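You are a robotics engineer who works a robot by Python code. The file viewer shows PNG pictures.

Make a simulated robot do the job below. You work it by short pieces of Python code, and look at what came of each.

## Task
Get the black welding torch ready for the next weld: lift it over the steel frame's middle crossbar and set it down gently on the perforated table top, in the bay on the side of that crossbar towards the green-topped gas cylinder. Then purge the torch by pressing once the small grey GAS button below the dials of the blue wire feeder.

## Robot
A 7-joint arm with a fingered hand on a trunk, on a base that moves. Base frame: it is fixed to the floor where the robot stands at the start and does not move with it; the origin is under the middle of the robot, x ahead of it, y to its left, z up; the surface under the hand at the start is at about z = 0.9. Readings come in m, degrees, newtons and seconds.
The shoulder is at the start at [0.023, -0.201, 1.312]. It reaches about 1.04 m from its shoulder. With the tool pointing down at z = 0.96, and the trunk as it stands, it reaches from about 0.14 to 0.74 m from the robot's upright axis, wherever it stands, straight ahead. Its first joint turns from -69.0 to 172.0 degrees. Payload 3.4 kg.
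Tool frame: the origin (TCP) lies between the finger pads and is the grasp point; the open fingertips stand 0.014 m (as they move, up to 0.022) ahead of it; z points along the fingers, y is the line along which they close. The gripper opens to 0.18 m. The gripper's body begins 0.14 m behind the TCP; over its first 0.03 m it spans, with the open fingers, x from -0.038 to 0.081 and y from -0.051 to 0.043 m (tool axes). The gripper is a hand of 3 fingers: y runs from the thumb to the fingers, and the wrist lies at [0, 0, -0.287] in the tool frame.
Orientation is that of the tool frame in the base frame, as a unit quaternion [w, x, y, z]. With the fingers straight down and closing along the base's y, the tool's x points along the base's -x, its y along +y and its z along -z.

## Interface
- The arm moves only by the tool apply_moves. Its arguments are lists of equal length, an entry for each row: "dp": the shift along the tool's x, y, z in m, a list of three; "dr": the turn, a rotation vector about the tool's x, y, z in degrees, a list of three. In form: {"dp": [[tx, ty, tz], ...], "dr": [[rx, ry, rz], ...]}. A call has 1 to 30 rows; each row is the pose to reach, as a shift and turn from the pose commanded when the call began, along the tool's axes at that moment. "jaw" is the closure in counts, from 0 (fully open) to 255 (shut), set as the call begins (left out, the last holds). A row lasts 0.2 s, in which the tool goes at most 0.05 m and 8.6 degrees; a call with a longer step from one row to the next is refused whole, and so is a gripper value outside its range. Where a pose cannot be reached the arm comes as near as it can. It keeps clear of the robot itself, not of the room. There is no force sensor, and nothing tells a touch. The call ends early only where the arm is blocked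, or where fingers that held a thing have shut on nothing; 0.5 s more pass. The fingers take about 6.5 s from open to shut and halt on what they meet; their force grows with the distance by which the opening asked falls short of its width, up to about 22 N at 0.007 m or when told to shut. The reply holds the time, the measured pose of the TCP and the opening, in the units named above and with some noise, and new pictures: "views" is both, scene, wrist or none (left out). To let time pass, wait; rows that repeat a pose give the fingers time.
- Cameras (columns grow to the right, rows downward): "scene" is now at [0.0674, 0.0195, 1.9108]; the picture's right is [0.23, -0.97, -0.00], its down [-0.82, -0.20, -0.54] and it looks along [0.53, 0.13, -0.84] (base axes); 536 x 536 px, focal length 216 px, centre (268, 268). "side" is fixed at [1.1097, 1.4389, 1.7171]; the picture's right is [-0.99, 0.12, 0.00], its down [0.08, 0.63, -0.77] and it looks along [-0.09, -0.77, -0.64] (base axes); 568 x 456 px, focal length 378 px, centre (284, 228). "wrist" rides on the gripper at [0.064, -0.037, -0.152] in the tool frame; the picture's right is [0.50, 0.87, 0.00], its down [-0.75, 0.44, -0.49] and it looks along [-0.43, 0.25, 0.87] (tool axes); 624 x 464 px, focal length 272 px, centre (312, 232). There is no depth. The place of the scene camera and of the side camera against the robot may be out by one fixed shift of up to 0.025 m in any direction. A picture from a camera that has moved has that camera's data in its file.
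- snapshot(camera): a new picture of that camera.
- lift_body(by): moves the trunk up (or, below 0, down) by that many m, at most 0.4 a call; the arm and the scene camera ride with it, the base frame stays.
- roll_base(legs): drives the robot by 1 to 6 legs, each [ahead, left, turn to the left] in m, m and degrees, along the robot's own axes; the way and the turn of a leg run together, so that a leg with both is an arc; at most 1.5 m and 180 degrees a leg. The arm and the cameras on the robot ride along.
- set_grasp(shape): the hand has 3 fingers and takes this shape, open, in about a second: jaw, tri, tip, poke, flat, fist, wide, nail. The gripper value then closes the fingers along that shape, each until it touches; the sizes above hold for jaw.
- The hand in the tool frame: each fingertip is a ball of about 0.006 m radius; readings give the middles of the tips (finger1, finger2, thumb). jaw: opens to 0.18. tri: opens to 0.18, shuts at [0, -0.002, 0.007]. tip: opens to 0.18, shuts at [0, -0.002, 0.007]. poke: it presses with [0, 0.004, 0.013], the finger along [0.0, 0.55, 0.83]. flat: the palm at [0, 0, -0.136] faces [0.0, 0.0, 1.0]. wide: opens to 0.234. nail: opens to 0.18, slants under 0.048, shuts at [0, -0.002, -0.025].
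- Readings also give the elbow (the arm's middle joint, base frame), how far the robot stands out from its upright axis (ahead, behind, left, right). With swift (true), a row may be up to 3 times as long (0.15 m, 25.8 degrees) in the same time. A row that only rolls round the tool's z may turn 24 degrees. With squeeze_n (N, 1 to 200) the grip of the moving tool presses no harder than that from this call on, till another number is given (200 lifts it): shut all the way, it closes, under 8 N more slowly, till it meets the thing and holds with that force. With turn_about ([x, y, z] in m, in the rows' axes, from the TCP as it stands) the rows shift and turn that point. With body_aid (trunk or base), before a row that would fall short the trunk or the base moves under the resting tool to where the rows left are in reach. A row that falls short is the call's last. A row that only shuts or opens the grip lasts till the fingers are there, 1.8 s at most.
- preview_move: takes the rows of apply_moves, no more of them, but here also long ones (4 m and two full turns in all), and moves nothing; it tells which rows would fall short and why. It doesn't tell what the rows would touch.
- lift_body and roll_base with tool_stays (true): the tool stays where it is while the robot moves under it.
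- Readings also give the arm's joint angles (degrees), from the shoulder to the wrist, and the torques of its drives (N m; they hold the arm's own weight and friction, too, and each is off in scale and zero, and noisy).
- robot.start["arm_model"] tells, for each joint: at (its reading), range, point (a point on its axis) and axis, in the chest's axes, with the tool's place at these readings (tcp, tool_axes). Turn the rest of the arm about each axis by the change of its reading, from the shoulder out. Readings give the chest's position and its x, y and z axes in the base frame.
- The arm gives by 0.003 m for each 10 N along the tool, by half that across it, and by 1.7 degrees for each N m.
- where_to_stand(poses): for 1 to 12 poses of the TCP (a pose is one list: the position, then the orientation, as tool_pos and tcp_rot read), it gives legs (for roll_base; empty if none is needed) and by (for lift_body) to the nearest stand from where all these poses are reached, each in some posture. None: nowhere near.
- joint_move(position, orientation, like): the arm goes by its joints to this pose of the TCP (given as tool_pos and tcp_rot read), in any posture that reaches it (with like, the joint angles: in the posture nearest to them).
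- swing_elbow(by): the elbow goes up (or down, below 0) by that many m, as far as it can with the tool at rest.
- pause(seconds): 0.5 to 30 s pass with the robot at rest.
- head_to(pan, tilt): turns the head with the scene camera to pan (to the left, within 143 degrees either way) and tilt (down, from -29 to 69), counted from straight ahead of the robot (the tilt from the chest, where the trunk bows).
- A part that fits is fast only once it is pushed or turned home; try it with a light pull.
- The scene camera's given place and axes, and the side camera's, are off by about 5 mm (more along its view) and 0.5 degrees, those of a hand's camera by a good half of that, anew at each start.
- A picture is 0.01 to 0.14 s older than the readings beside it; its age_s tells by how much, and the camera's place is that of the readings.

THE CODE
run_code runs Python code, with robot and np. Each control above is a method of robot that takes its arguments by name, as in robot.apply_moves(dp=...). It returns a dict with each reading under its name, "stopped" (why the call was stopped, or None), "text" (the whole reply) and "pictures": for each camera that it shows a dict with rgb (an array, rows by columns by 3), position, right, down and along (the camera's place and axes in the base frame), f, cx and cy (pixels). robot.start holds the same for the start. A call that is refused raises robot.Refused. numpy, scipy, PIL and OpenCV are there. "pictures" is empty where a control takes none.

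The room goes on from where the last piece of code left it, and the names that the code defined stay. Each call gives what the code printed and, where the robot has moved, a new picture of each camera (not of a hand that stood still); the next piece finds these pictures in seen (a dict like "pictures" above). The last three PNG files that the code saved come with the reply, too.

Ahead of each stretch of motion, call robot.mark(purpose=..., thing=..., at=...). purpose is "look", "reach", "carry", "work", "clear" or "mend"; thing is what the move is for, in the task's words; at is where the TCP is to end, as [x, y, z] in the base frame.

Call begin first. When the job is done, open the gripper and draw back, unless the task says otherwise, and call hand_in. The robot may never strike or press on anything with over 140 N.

Request:
begin()

```text
The code runs in /workdir/runs/start0.
t: 0.0
tool_pos: [0.4625, 0.2565, 1.3432]
tcp_rot: [-0.001, 0.0, 1.0, 0.0]
width: 0.1797
shape: jaw
fingertips: [[0.083, 0.048, 0.0062], [-0.0821, 0.0482, 0.0068], [-0.0002, -0.096, 0.0076]]
joint angles: [115.4, -17.8, -65.2, 60.5, 103.9, -115.2, -3.3]
joint torques: [20.77, 6.01, 6.9, -1.58, -0.66, -0.11, -0.08]
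elbow: [0.3427, -0.0569, 1.4737]
trunk travel left (down, up): [-0.418, 0.124]
robot x, y, heading: [0.0008, 0.0018, 0.1]
stands out: [0.554, 0.255, 0.313, 0.275]
chest position: [0.0074, -0.0003, 1.3127]
chest axes: [[0.9999, 0.0, -0.013], [0.0, 1.0, 0.0003], [0.013, -0.0003, 0.9999]]
head pan, tilt: [13.6, 57.1]
at 0 s; pictures: scene, wrist, side
```

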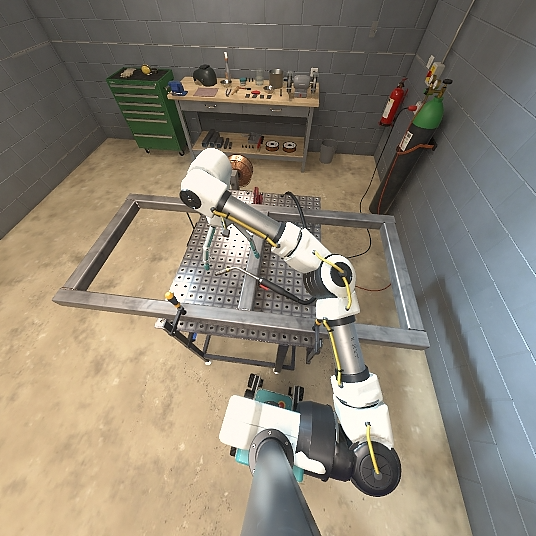

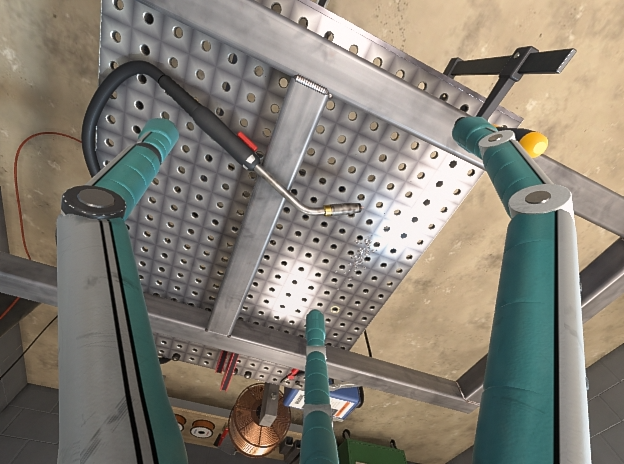

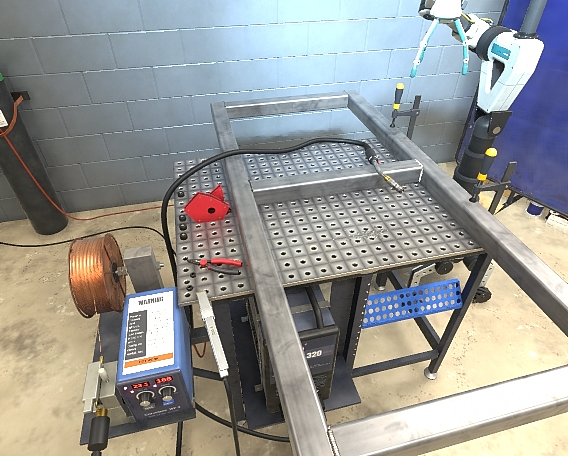

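```python
import numpy as np, cv2
from PIL import Image
S=robot.start
print(S.keys())
for k,v in S['pictures'].items():
    print(k,{a:(b if a!='rgb' else b.shape) for a,b in v.items()})
print(S['arm_model'])
def up(pic,box,scale,name):
    im=Image.fromarray(pic['rgb']).crop(box)
    im=im.resize((int(im.width*scale),int(im.height*scale)),Image.LANCZOS)
    im.save(name)
P0=S['pictures']
up(P0['scene'],(140,130,400,390),4,'a.png')
up(P0['wrist'],(60,0,460,300),3,'b.png')
up(P0['side'],(0,0,568,456),2.2,'c.png')
```

```text
dict_keys(['stopped', 'text', 't', 'tool_pos', 'tcp_rot', 'width', 'shape', 'fingertips', 'joint angles', 'joint torques', 'elbow', 'trunk travel left (down, up)', 'robot x, y, heading', 'stands out', 'chest position', 'chest axes', 'head pan, tilt', 'pictures', 'arm_model'])
scene {'position': array([0.0674, 0.0195, 1.9108]), 'right': array([ 2.345e-01, -9.721e-01, -9.000e-04]), 'down': array([-0.8182, -0.1968, -0.5403]), 'along': array([ 0.525 ,  0.1274, -0.8415]), 'f': 216.0, 'cx': 268.0, 'cy': 268.0, 'age_s': 0.119, 'rgb': (536, 536, 3)}
wrist {'position': array([0.3992, 0.2196, 1.4961]), 'right': array([-0.4986,  0.8669,  0.0019]), 'down': array([0.7551, 0.4332, 0.4921]), 'along': array([ 0.4257,  0.2468, -0.8706]), 'f': 271.7, 'cx': 312.0, 'cy': 232.0, 'age_s': 0.109, 'rgb': (464, 624, 3)}
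side {'position': array([1.1097, 1.4389, 1.7171]), 'right': array([-0.9926,  0.1213,  0.    ]), 'down': array([ 0.0772,  0.6318, -0.7713]), 'along': array([-0.0936, -0.7656, -0.6365]), 'f': 377.8, 'cx': 284.0, 'cy': 228.0, 'age_s': 0.109, 'rgb': (456, 568, 3)}
{'at': [115.43, -17.81, -65.25, 60.53, 103.89, -115.18, -3.28], 'range': [[-66.0, 170.0], [-23.0, 147.0], [-147.0, 147.0], [2.0, 144.0], [-164.0, 164.0], [-115.0, 115.0], [-172.0, 172.0]], 'point': [[0.0162, -0.1257, 0.0006], [0.0162, -0.2006, 0.0006], [0.1154, -0.1653, 0.0481], [0.3328, -0.0551, 0.1671], [0.3689, 0.0424, 0.223], [0.4465, 0.2567, 0.327], [0.4473, 0.2567, 0.272]], 'axis': [[0.0, -1.0, 0.0003], [0.432, -0.0002, -0.9019], [0.8586, 0.3059, 0.4112], [-0.2768, -0.3984, 0.8744], [0.0468, 0.9033, 0.4264], [0.9982, -0.0587, 0.0148], [0.0148, 0.0003, -0.9999]], 'slides': [False, False, False, False, False, False, False], 'tcp': [0.4507, 0.2568, 0.0398], 'tool_axes': [[-0.9999, 0.0015, -0.0148], [0.0015, 1.0, 0.0003], [0.0148, 0.0003, -0.9999]]}
at 0 s; pictures: a.png, b.png, c.png
```

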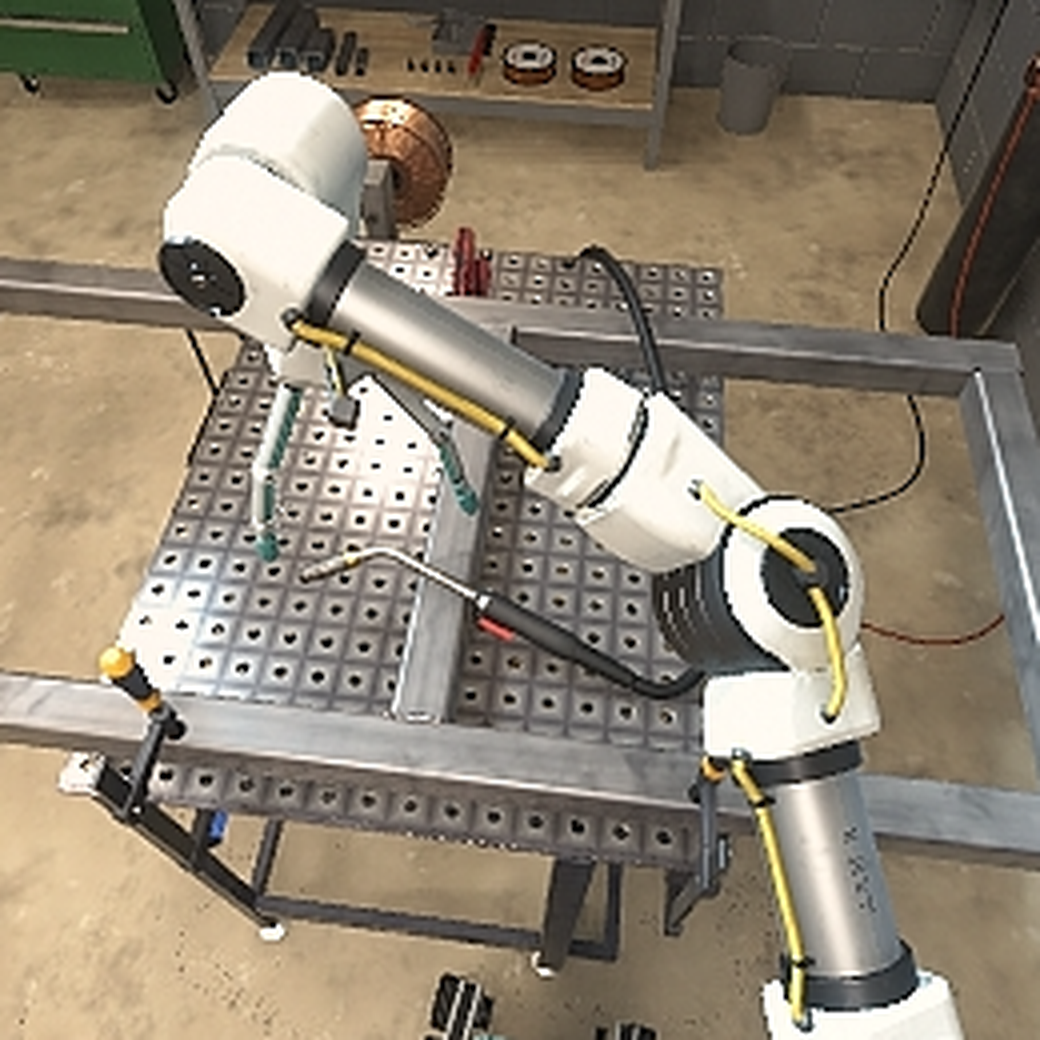

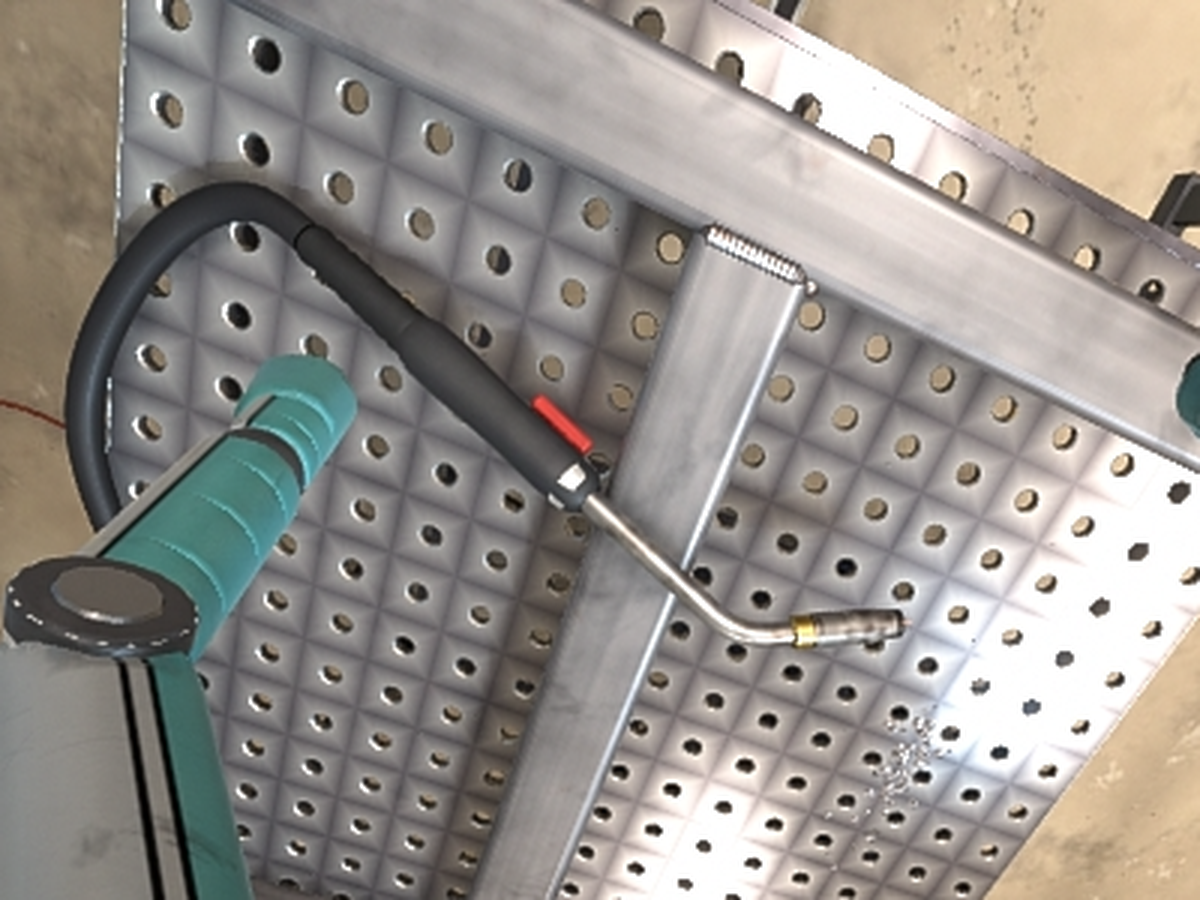

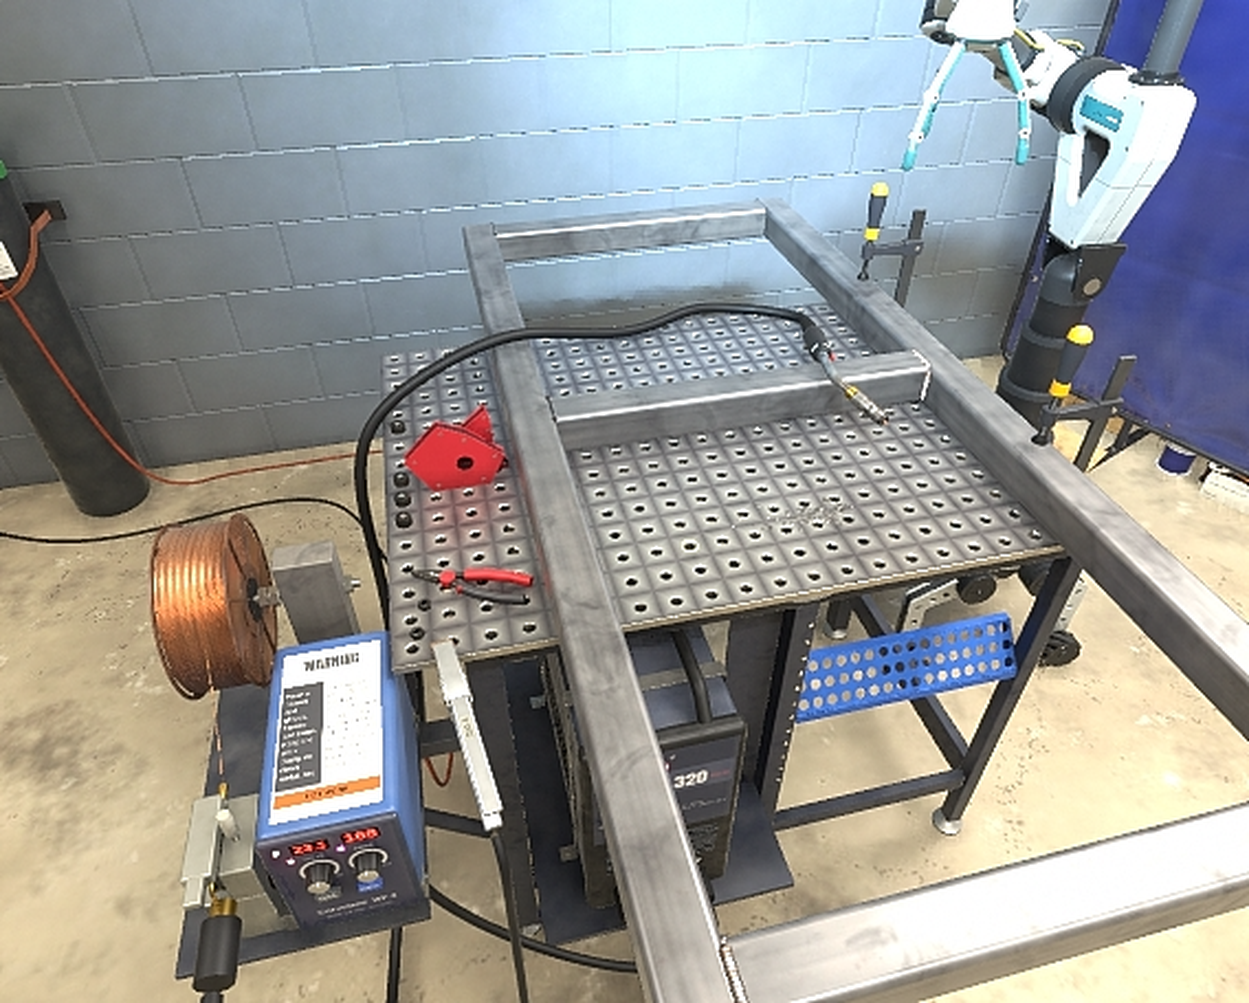

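```python
def ray(pic,u,v):
    d=np.array(pic['along'])+np.array(pic['right'])*(u-pic['cx'])/pic['f']+np.array(pic['down'])*(v-pic['cy'])/pic['f']
    return np.array(pic['position']),d/np.linalg.norm(d)
def onz(pic,u,v,z):
    o,d=ray(pic,u,v); return o+d*(z-o[2])/d[2]
def tri(*obs):
    A=np.zeros((3,3));b=np.zeros(3);rs=[]
    for pic,u,v in obs:
        o,d=ray(pic,u,v);M=np.eye(3)-np.outer(d,d);A+=M;b+=M@o;rs.append((o,M))
    p=np.linalg.solve(A,b)
    return p,[round(float(np.linalg.norm(M@(p-o))),4) for o,M in rs]
def proj(pic,p):
    q=np.array(p)-pic['position'];z=q@pic['along']
    return np.array([pic['cx']+pic['f']*(q@pic['right'])/z,pic['cy']+pic['f']*(q@pic['down'])/z])
from PIL import ImageDraw
def zoom(pic,box,scale,name,step=10,pts=None,rgb=None):
    im=Image.fromarray(pic['rgb'] if rgb is None else rgb).crop(box)
    im=im.resize((int(im.width*scale),int(im.height*scale)),Image.BICUBIC)
    d=ImageDraw.Draw(im)
    for u in range((box[0]//step+1)*step,box[2],step):
        x=(u-box[0])*scale; d.line([(x,0),(x,8)],fill=(255,255,0)); d.text((x+2,8),str(u),fill=(255,255,0))
    for v in range((box[1]//step+1)*step,box[3],step):
        y=(v-box[1])*scale; d.line([(0,y),(8,y)],fill=(255,255,0)); d.text((10,y-5),str(v),fill=(255,255,0))
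    if pts is not None:
        for p in pts:
            u,v=proj(pic,p) if len(p)==3 else p
            x=(u-box[0])*scale;y=(v-box[1])*scale
            d.ellipse([x-3,y-3,x+3,y+3],outline=(0,255,0))
    im.save(name)
np.set_printoptions(precision=4,suppress=True)
def avg(cam,n=6):
    ps=[robot.snapshot(camera=cam)['pictures'][cam] for i in range(n)]
    p=dict(ps[-1]); p['rgb']=np.mean([q['rgb'].astype(float) for q in ps],0).round().astype(np.uint8)
    for k in ('position','right','down','along'):
        p[k]=np.mean([q[k] for q in ps],0)
    return p
A0={c:avg(c) for c in ('scene','wrist','side')}
zoom(A0['side'],(320,120,440,210),10,'a.png')
zoom(A0['side'],(100,350,210,440),11,'b.png')
zoom(A0['scene'],(200,240,330,330),9,'c.png')
```

```text
at 0 s; pictures: a.png, b.png, c.png
```

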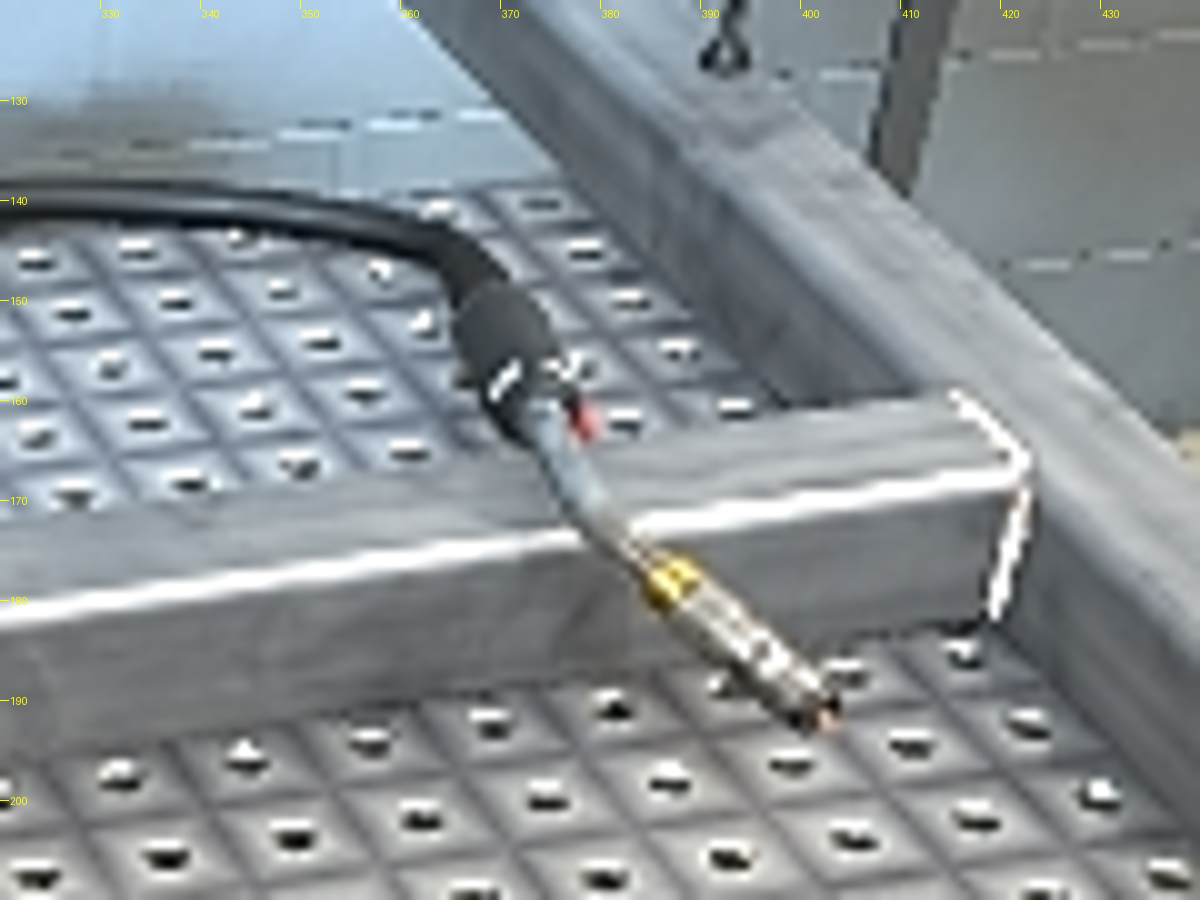

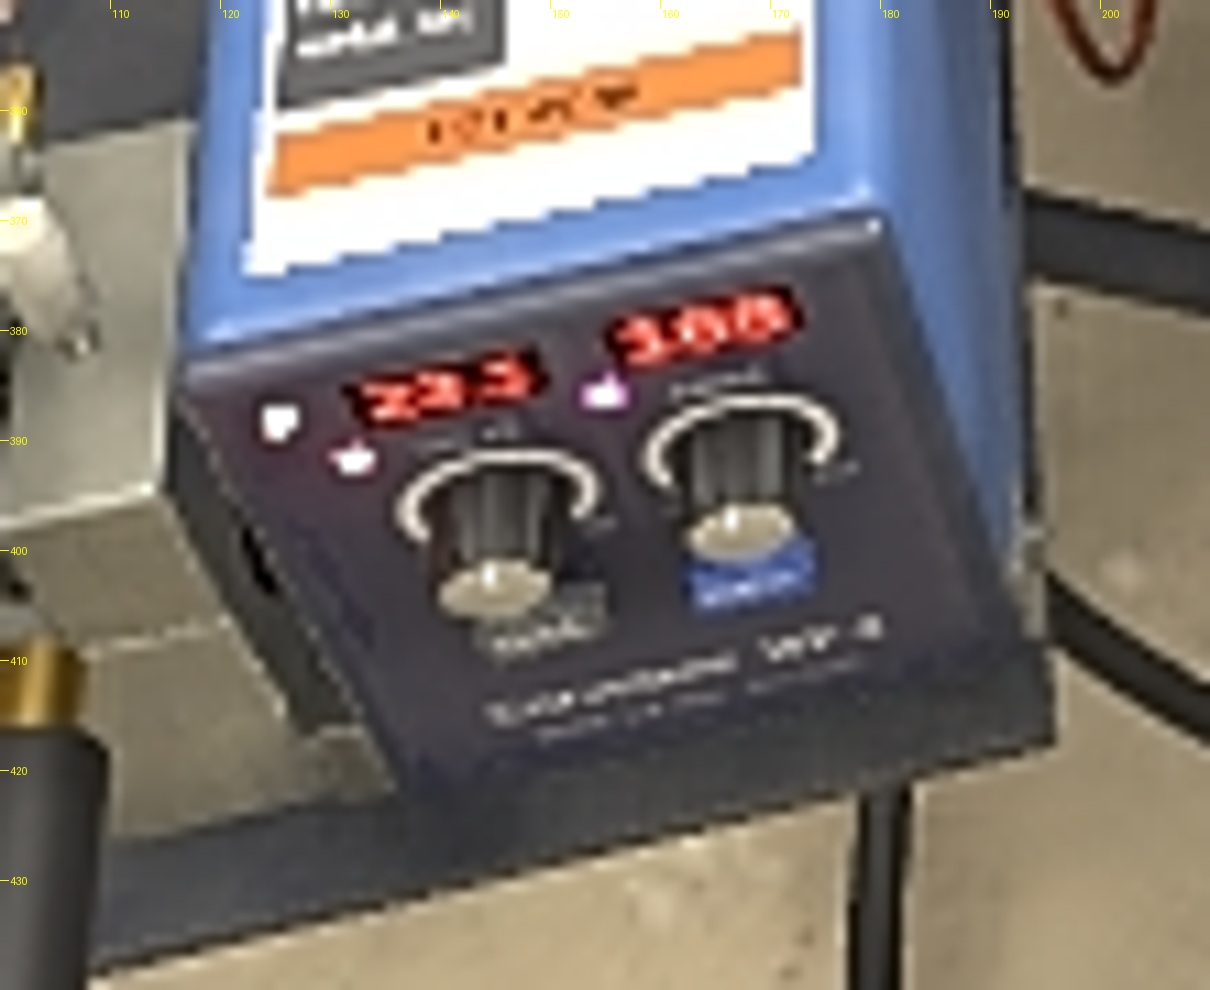

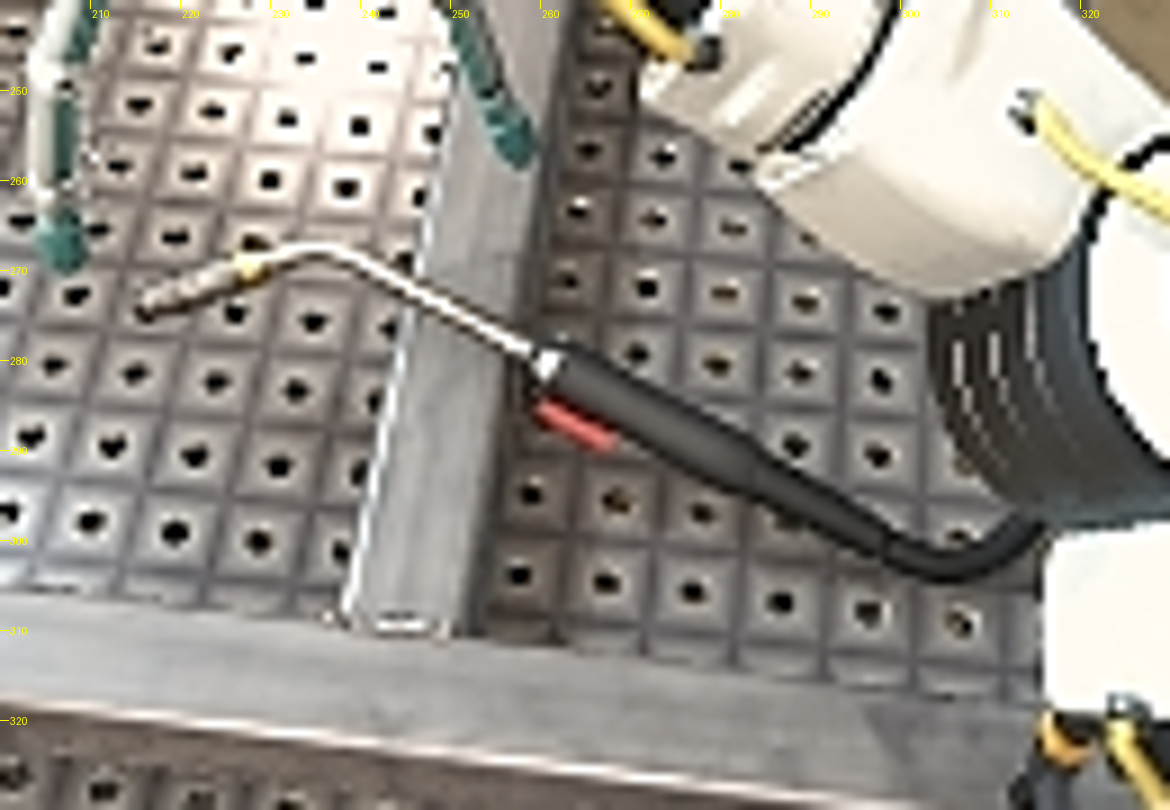

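```python
zoom(A0['wrist'],(220,60,380,230),7,'a.png')
zoom(A0['wrist'],(70,0,280,190),6,'b.png')
zoom(A0['wrist'],(130,270,400,464),4.5,'c.png')
```

```text
at 0 s; pictures: a.png, b.png, c.png
```

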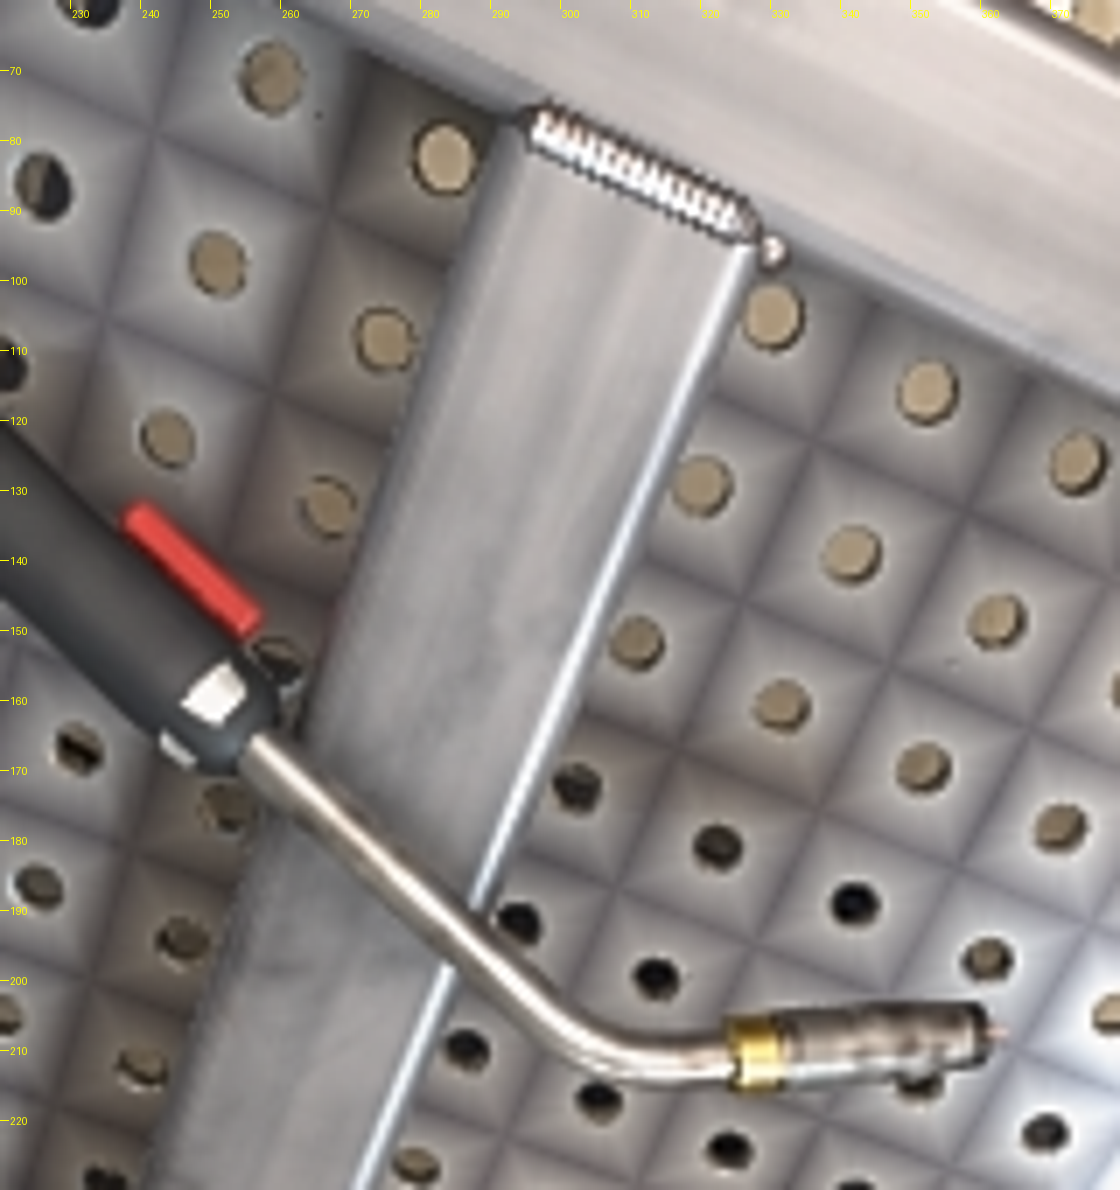

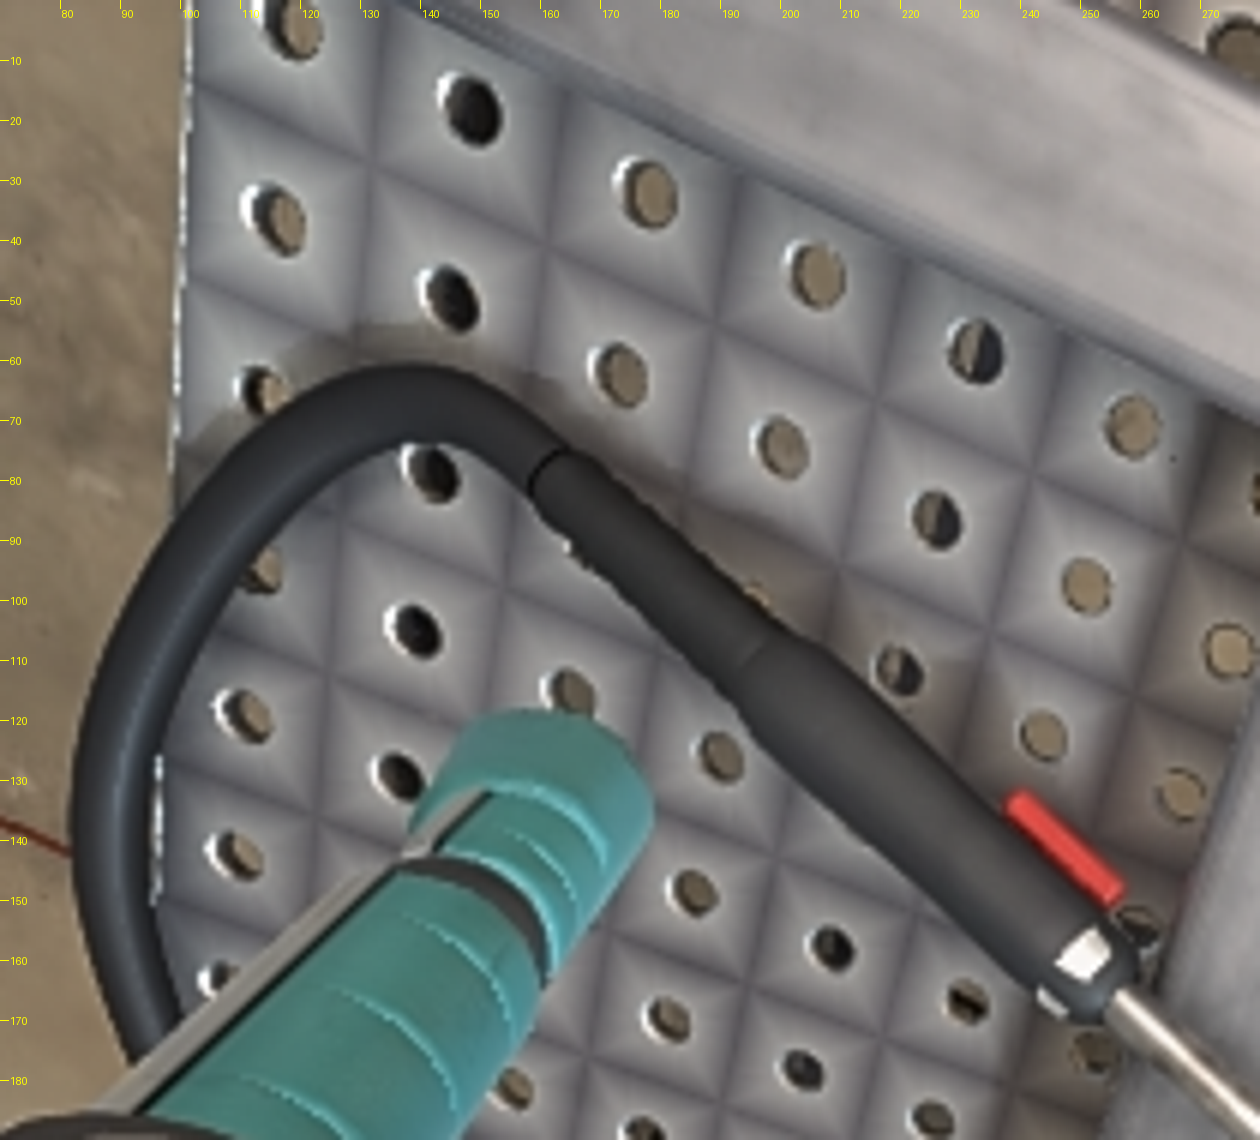

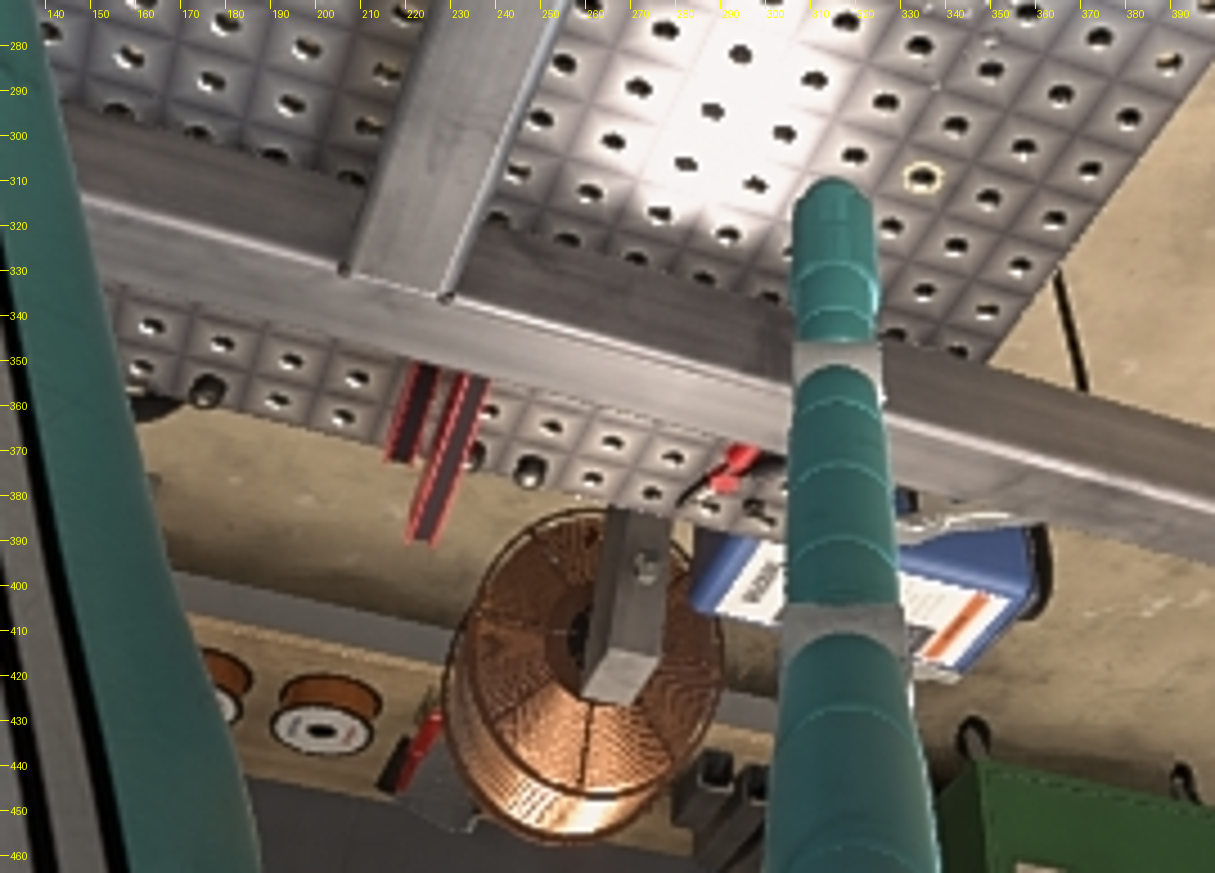

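```python
W,C,D=A0['wrist'],A0['scene'],A0['side']
pts={
'tip':[(W,362.3,207.3),(C,215.3,274.3),(D,402.5,191.7)],
'brass':[(W,327.8,210.6),(C,227.8,269.5),(D,387.3,178.2)],
'neck0':[(W,255.5,166.5),(C,259,279.3),(D,374,161.5)],
'trigfront':[(W,255.5,148.8),(C,260.3,284.8),(D,378.6,162.5)],
'weldL':[(W,327,92),(C,240,309),(D,422.5,166.5)],
'weldR':[(W,295,77.5),(C,249.5,309.6),(D,415,159)],
}
for k,v in pts.items():
    print(k,tri(*v),'W+D',tri(v[0],v[2]),'C+D',tri(v[1],v[2]),'W+C',tri(v[0],v[1]))
hs=[(118.5,4),(148.3,18.5),(177.6,32.3),(205.8,45.8),(232.7,58.5),(258.8,71),(283.4,82.5),(330.3,105),(352.4,116),(374,126)]
q=np.array([onz(W,u,v,0.9) for u,v in hs]);print(q,np.linalg.norm(np.diff(q,axis=0),axis=1))
# finger tips
from scipy.spatial.transform import Rotation as R
def rot(q): return R.from_quat([q[1],q[2],q[3],q[0]])
def quat(r):
    q=r.as_quat(); return [float(q[3]),float(q[0]),float(q[1]),float(q[2])]
tips=[np.array(S['tool_pos'])+rot(S['tcp_rot']).apply(t) for t in S['fingertips']]
zoom(D,(390,0,500,100),10,'a.png',pts=tips)
zoom(C,(180,200,280,290),10,'b.png',pts=tips)
```

```text
tip (array([0.5567, 0.4149, 0.9791]), [0.0146, 0.0071, 0.0155]) W+D (array([0.5601, 0.4189, 0.9836]), [0.0143, 0.0143]) C+D (array([0.5599, 0.4068, 0.9755]), [0.0089, 0.0089]) W+C (array([0.5454, 0.4141, 0.9899]), [0.0084, 0.0084])
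brass (array([0.592 , 0.3542, 0.9957]), [0.0125, 0.0084, 0.0177]) W+D (array([0.5963, 0.3565, 1.0002]), [0.0145, 0.0145]) C+D (array([0.5949, 0.3472, 0.9939]), [0.0121, 0.0121]) W+C (array([0.597 , 0.3674, 0.9673]), [0.0054, 0.0054])
neck0 (array([0.5888, 0.191 , 0.9693]), [0.0095, 0.0088, 0.0156]) W+D (array([0.593 , 0.1935, 0.9745]), [0.0118, 0.0118]) C+D (array([0.59  , 0.1849, 0.9692]), [0.0115, 0.0115]) W+C (array([0.5978, 0.1974, 0.9327]), [0.001, 0.001])
trigfront (array([0.5636, 0.1775, 0.9566]), [0.0097, 0.0063, 0.0151]) W+D (array([0.5666, 0.1785, 0.9599]), [0.0122, 0.0122]) C+D (array([0.5664, 0.173 , 0.9571]), [0.0104, 0.0104]) W+C (array([0.5631, 0.1821, 0.9404]), [0.0022, 0.0022])
weldL (array([0.4109, 0.2408, 0.9679]), [0.0144, 0.0066, 0.0135]) W+D (array([0.4147, 0.2465, 0.9742]), [0.0129, 0.0129]) C+D (array([0.4134, 0.2322, 0.9653]), [0.007, 0.007]) W+C (array([0.4073, 0.2461, 0.9555]), [0.0087, 0.0087])
weldR (array([0.4189, 0.1891, 0.9716]), [0.0094, 0.0066, 0.0157]) W+D (array([0.4224, 0.1891, 0.9746]), [0.0124, 0.0124]) C+D (array([0.4224, 0.1856, 0.9709]), [0.011, 0.011]) W+C (array([0.4129, 0.1934, 0.9675]), [0.0018, 0.0018])
[[ 0.4675 -0.121   0.9   ]
 [ 0.4621 -0.0721  0.9   ]
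 [ 0.4559 -0.0223  0.9   ]
 [ 0.4501  0.0278  0.9   ]
 [ 0.444   0.0774  0.9   ]
 [ 0.4381  0.1275  0.9   ]
 [ 0.4319  0.1764  0.9   ]
 [ 0.4204  0.2752  0.9   ]
 [ 0.4153  0.3248  0.9   ]
 [ 0.4089  0.3743  0.9   ]] [0.0491 0.0502 0.0504 0.05   0.0505 0.0493 0.0995 0.0499 0.0498]
at 0 s; pictures: a.png, b.png
```

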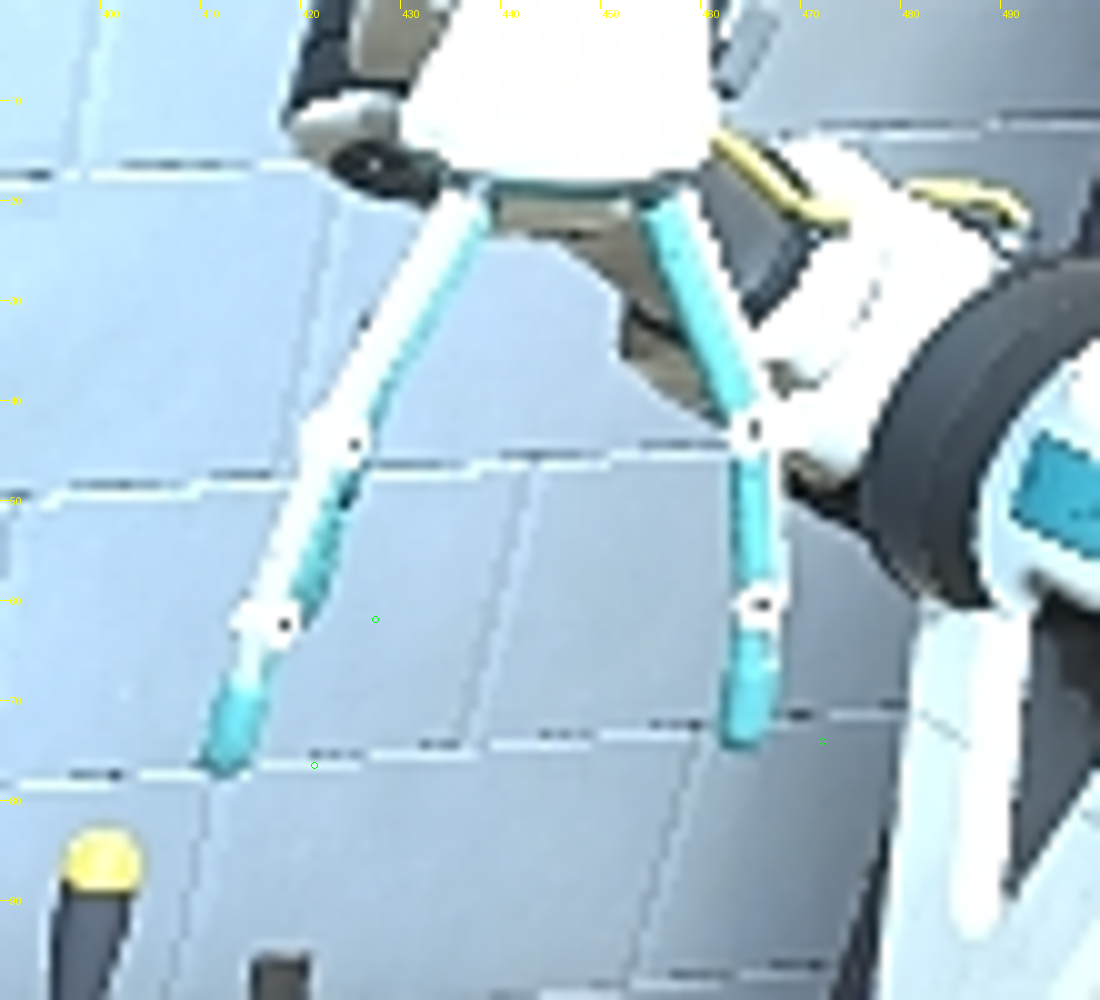

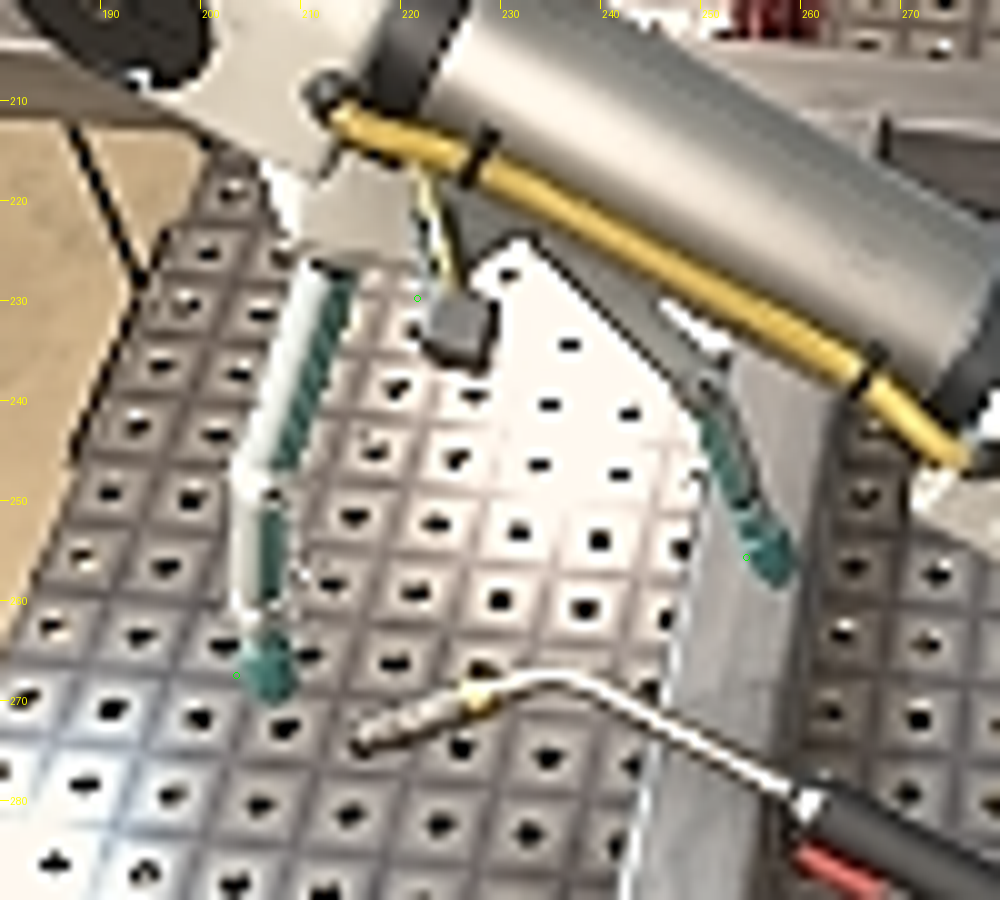

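```python
T=np.array([0.4679,-0.1215,0.9,np.radians(6.8)])
def t2b(p,T_=None):
    t=T if T_ is None else T_
    p=np.atleast_2d(np.array(p,float)); c,s=np.cos(t[3]),np.sin(t[3])
    z=p[:,2] if p.shape[1]>2 else 0*p[:,0]
    return np.squeeze(np.stack([t[0]+c*p[:,0]-s*p[:,1],t[1]+s*p[:,0]+c*p[:,1],t[2]+z],1))
def b2t(p):
    p=np.atleast_2d(np.array(p,float))-T[:3]; c,s=np.cos(T[3]),np.sin(T[3])
    return np.squeeze(np.stack([c*p[:,0]+s*p[:,1],-s*p[:,0]+c*p[:,1],p[:,2]],1))
def projN(pic,P):
    q=np.atleast_2d(P)-pic['position'];z=q@pic['along']
    z=np.where(z>1e-3,z,1e-6)
    return np.stack([pic['cx']+pic['f']*(q@pic['right'])/z,pic['cy']+pic['f']*(q@pic['down'])/z],1)
def rect(pic,xr=(-0.25,1.0),yr=(-0.15,0.85),z=0,res=0.001,name=None,grid=True,step=0.05):
    xs=np.arange(xr[1],xr[0],-res);ys=np.arange(yr[1],yr[0],-res)
    X,Y=np.meshgrid(xs,ys,indexing='ij')
    uv=projN(pic,t2b(np.stack([X.ravel(),Y.ravel(),np.full(X.size,z)],1))).reshape(*X.shape,2).astype(np.float32)-0.5
    im=cv2.remap(pic['rgb'],uv[...,0],uv[...,1],cv2.INTER_CUBIC)
    if name:
        I=Image.fromarray(im);d=ImageDraw.Draw(I)
        if grid:
            for x in np.arange(np.ceil(xr[0]/step)*step,xr[1],step):
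                for y in np.arange(np.ceil(yr[0]/step)*step,yr[1],step):
                    a=(yr[1]-y)/res;b=(xr[1]-x)/res
                    d.ellipse([a-1.5,b-1.5,a+1.5,b+1.5],fill=(0,255,0))
            for x in np.arange(np.ceil(xr[0]/step/2)*step*2,xr[1],step*2): d.text((0,(xr[1]-x)/res-5),'%.2f'%x,fill=(255,255,0))
            for y in np.arange(np.ceil(yr[0]/step/2)*step*2,yr[1],step*2): d.text(((yr[1]-y)/res-10,0),'%.2f'%y,fill=(255,255,0))
        I.save(name)
    return im
rect(W,name='a.png');rect(C,name='b.png');rect(D,name='c.png');
```

```text
at 0 s; pictures: a.png, b.png, c.png
```

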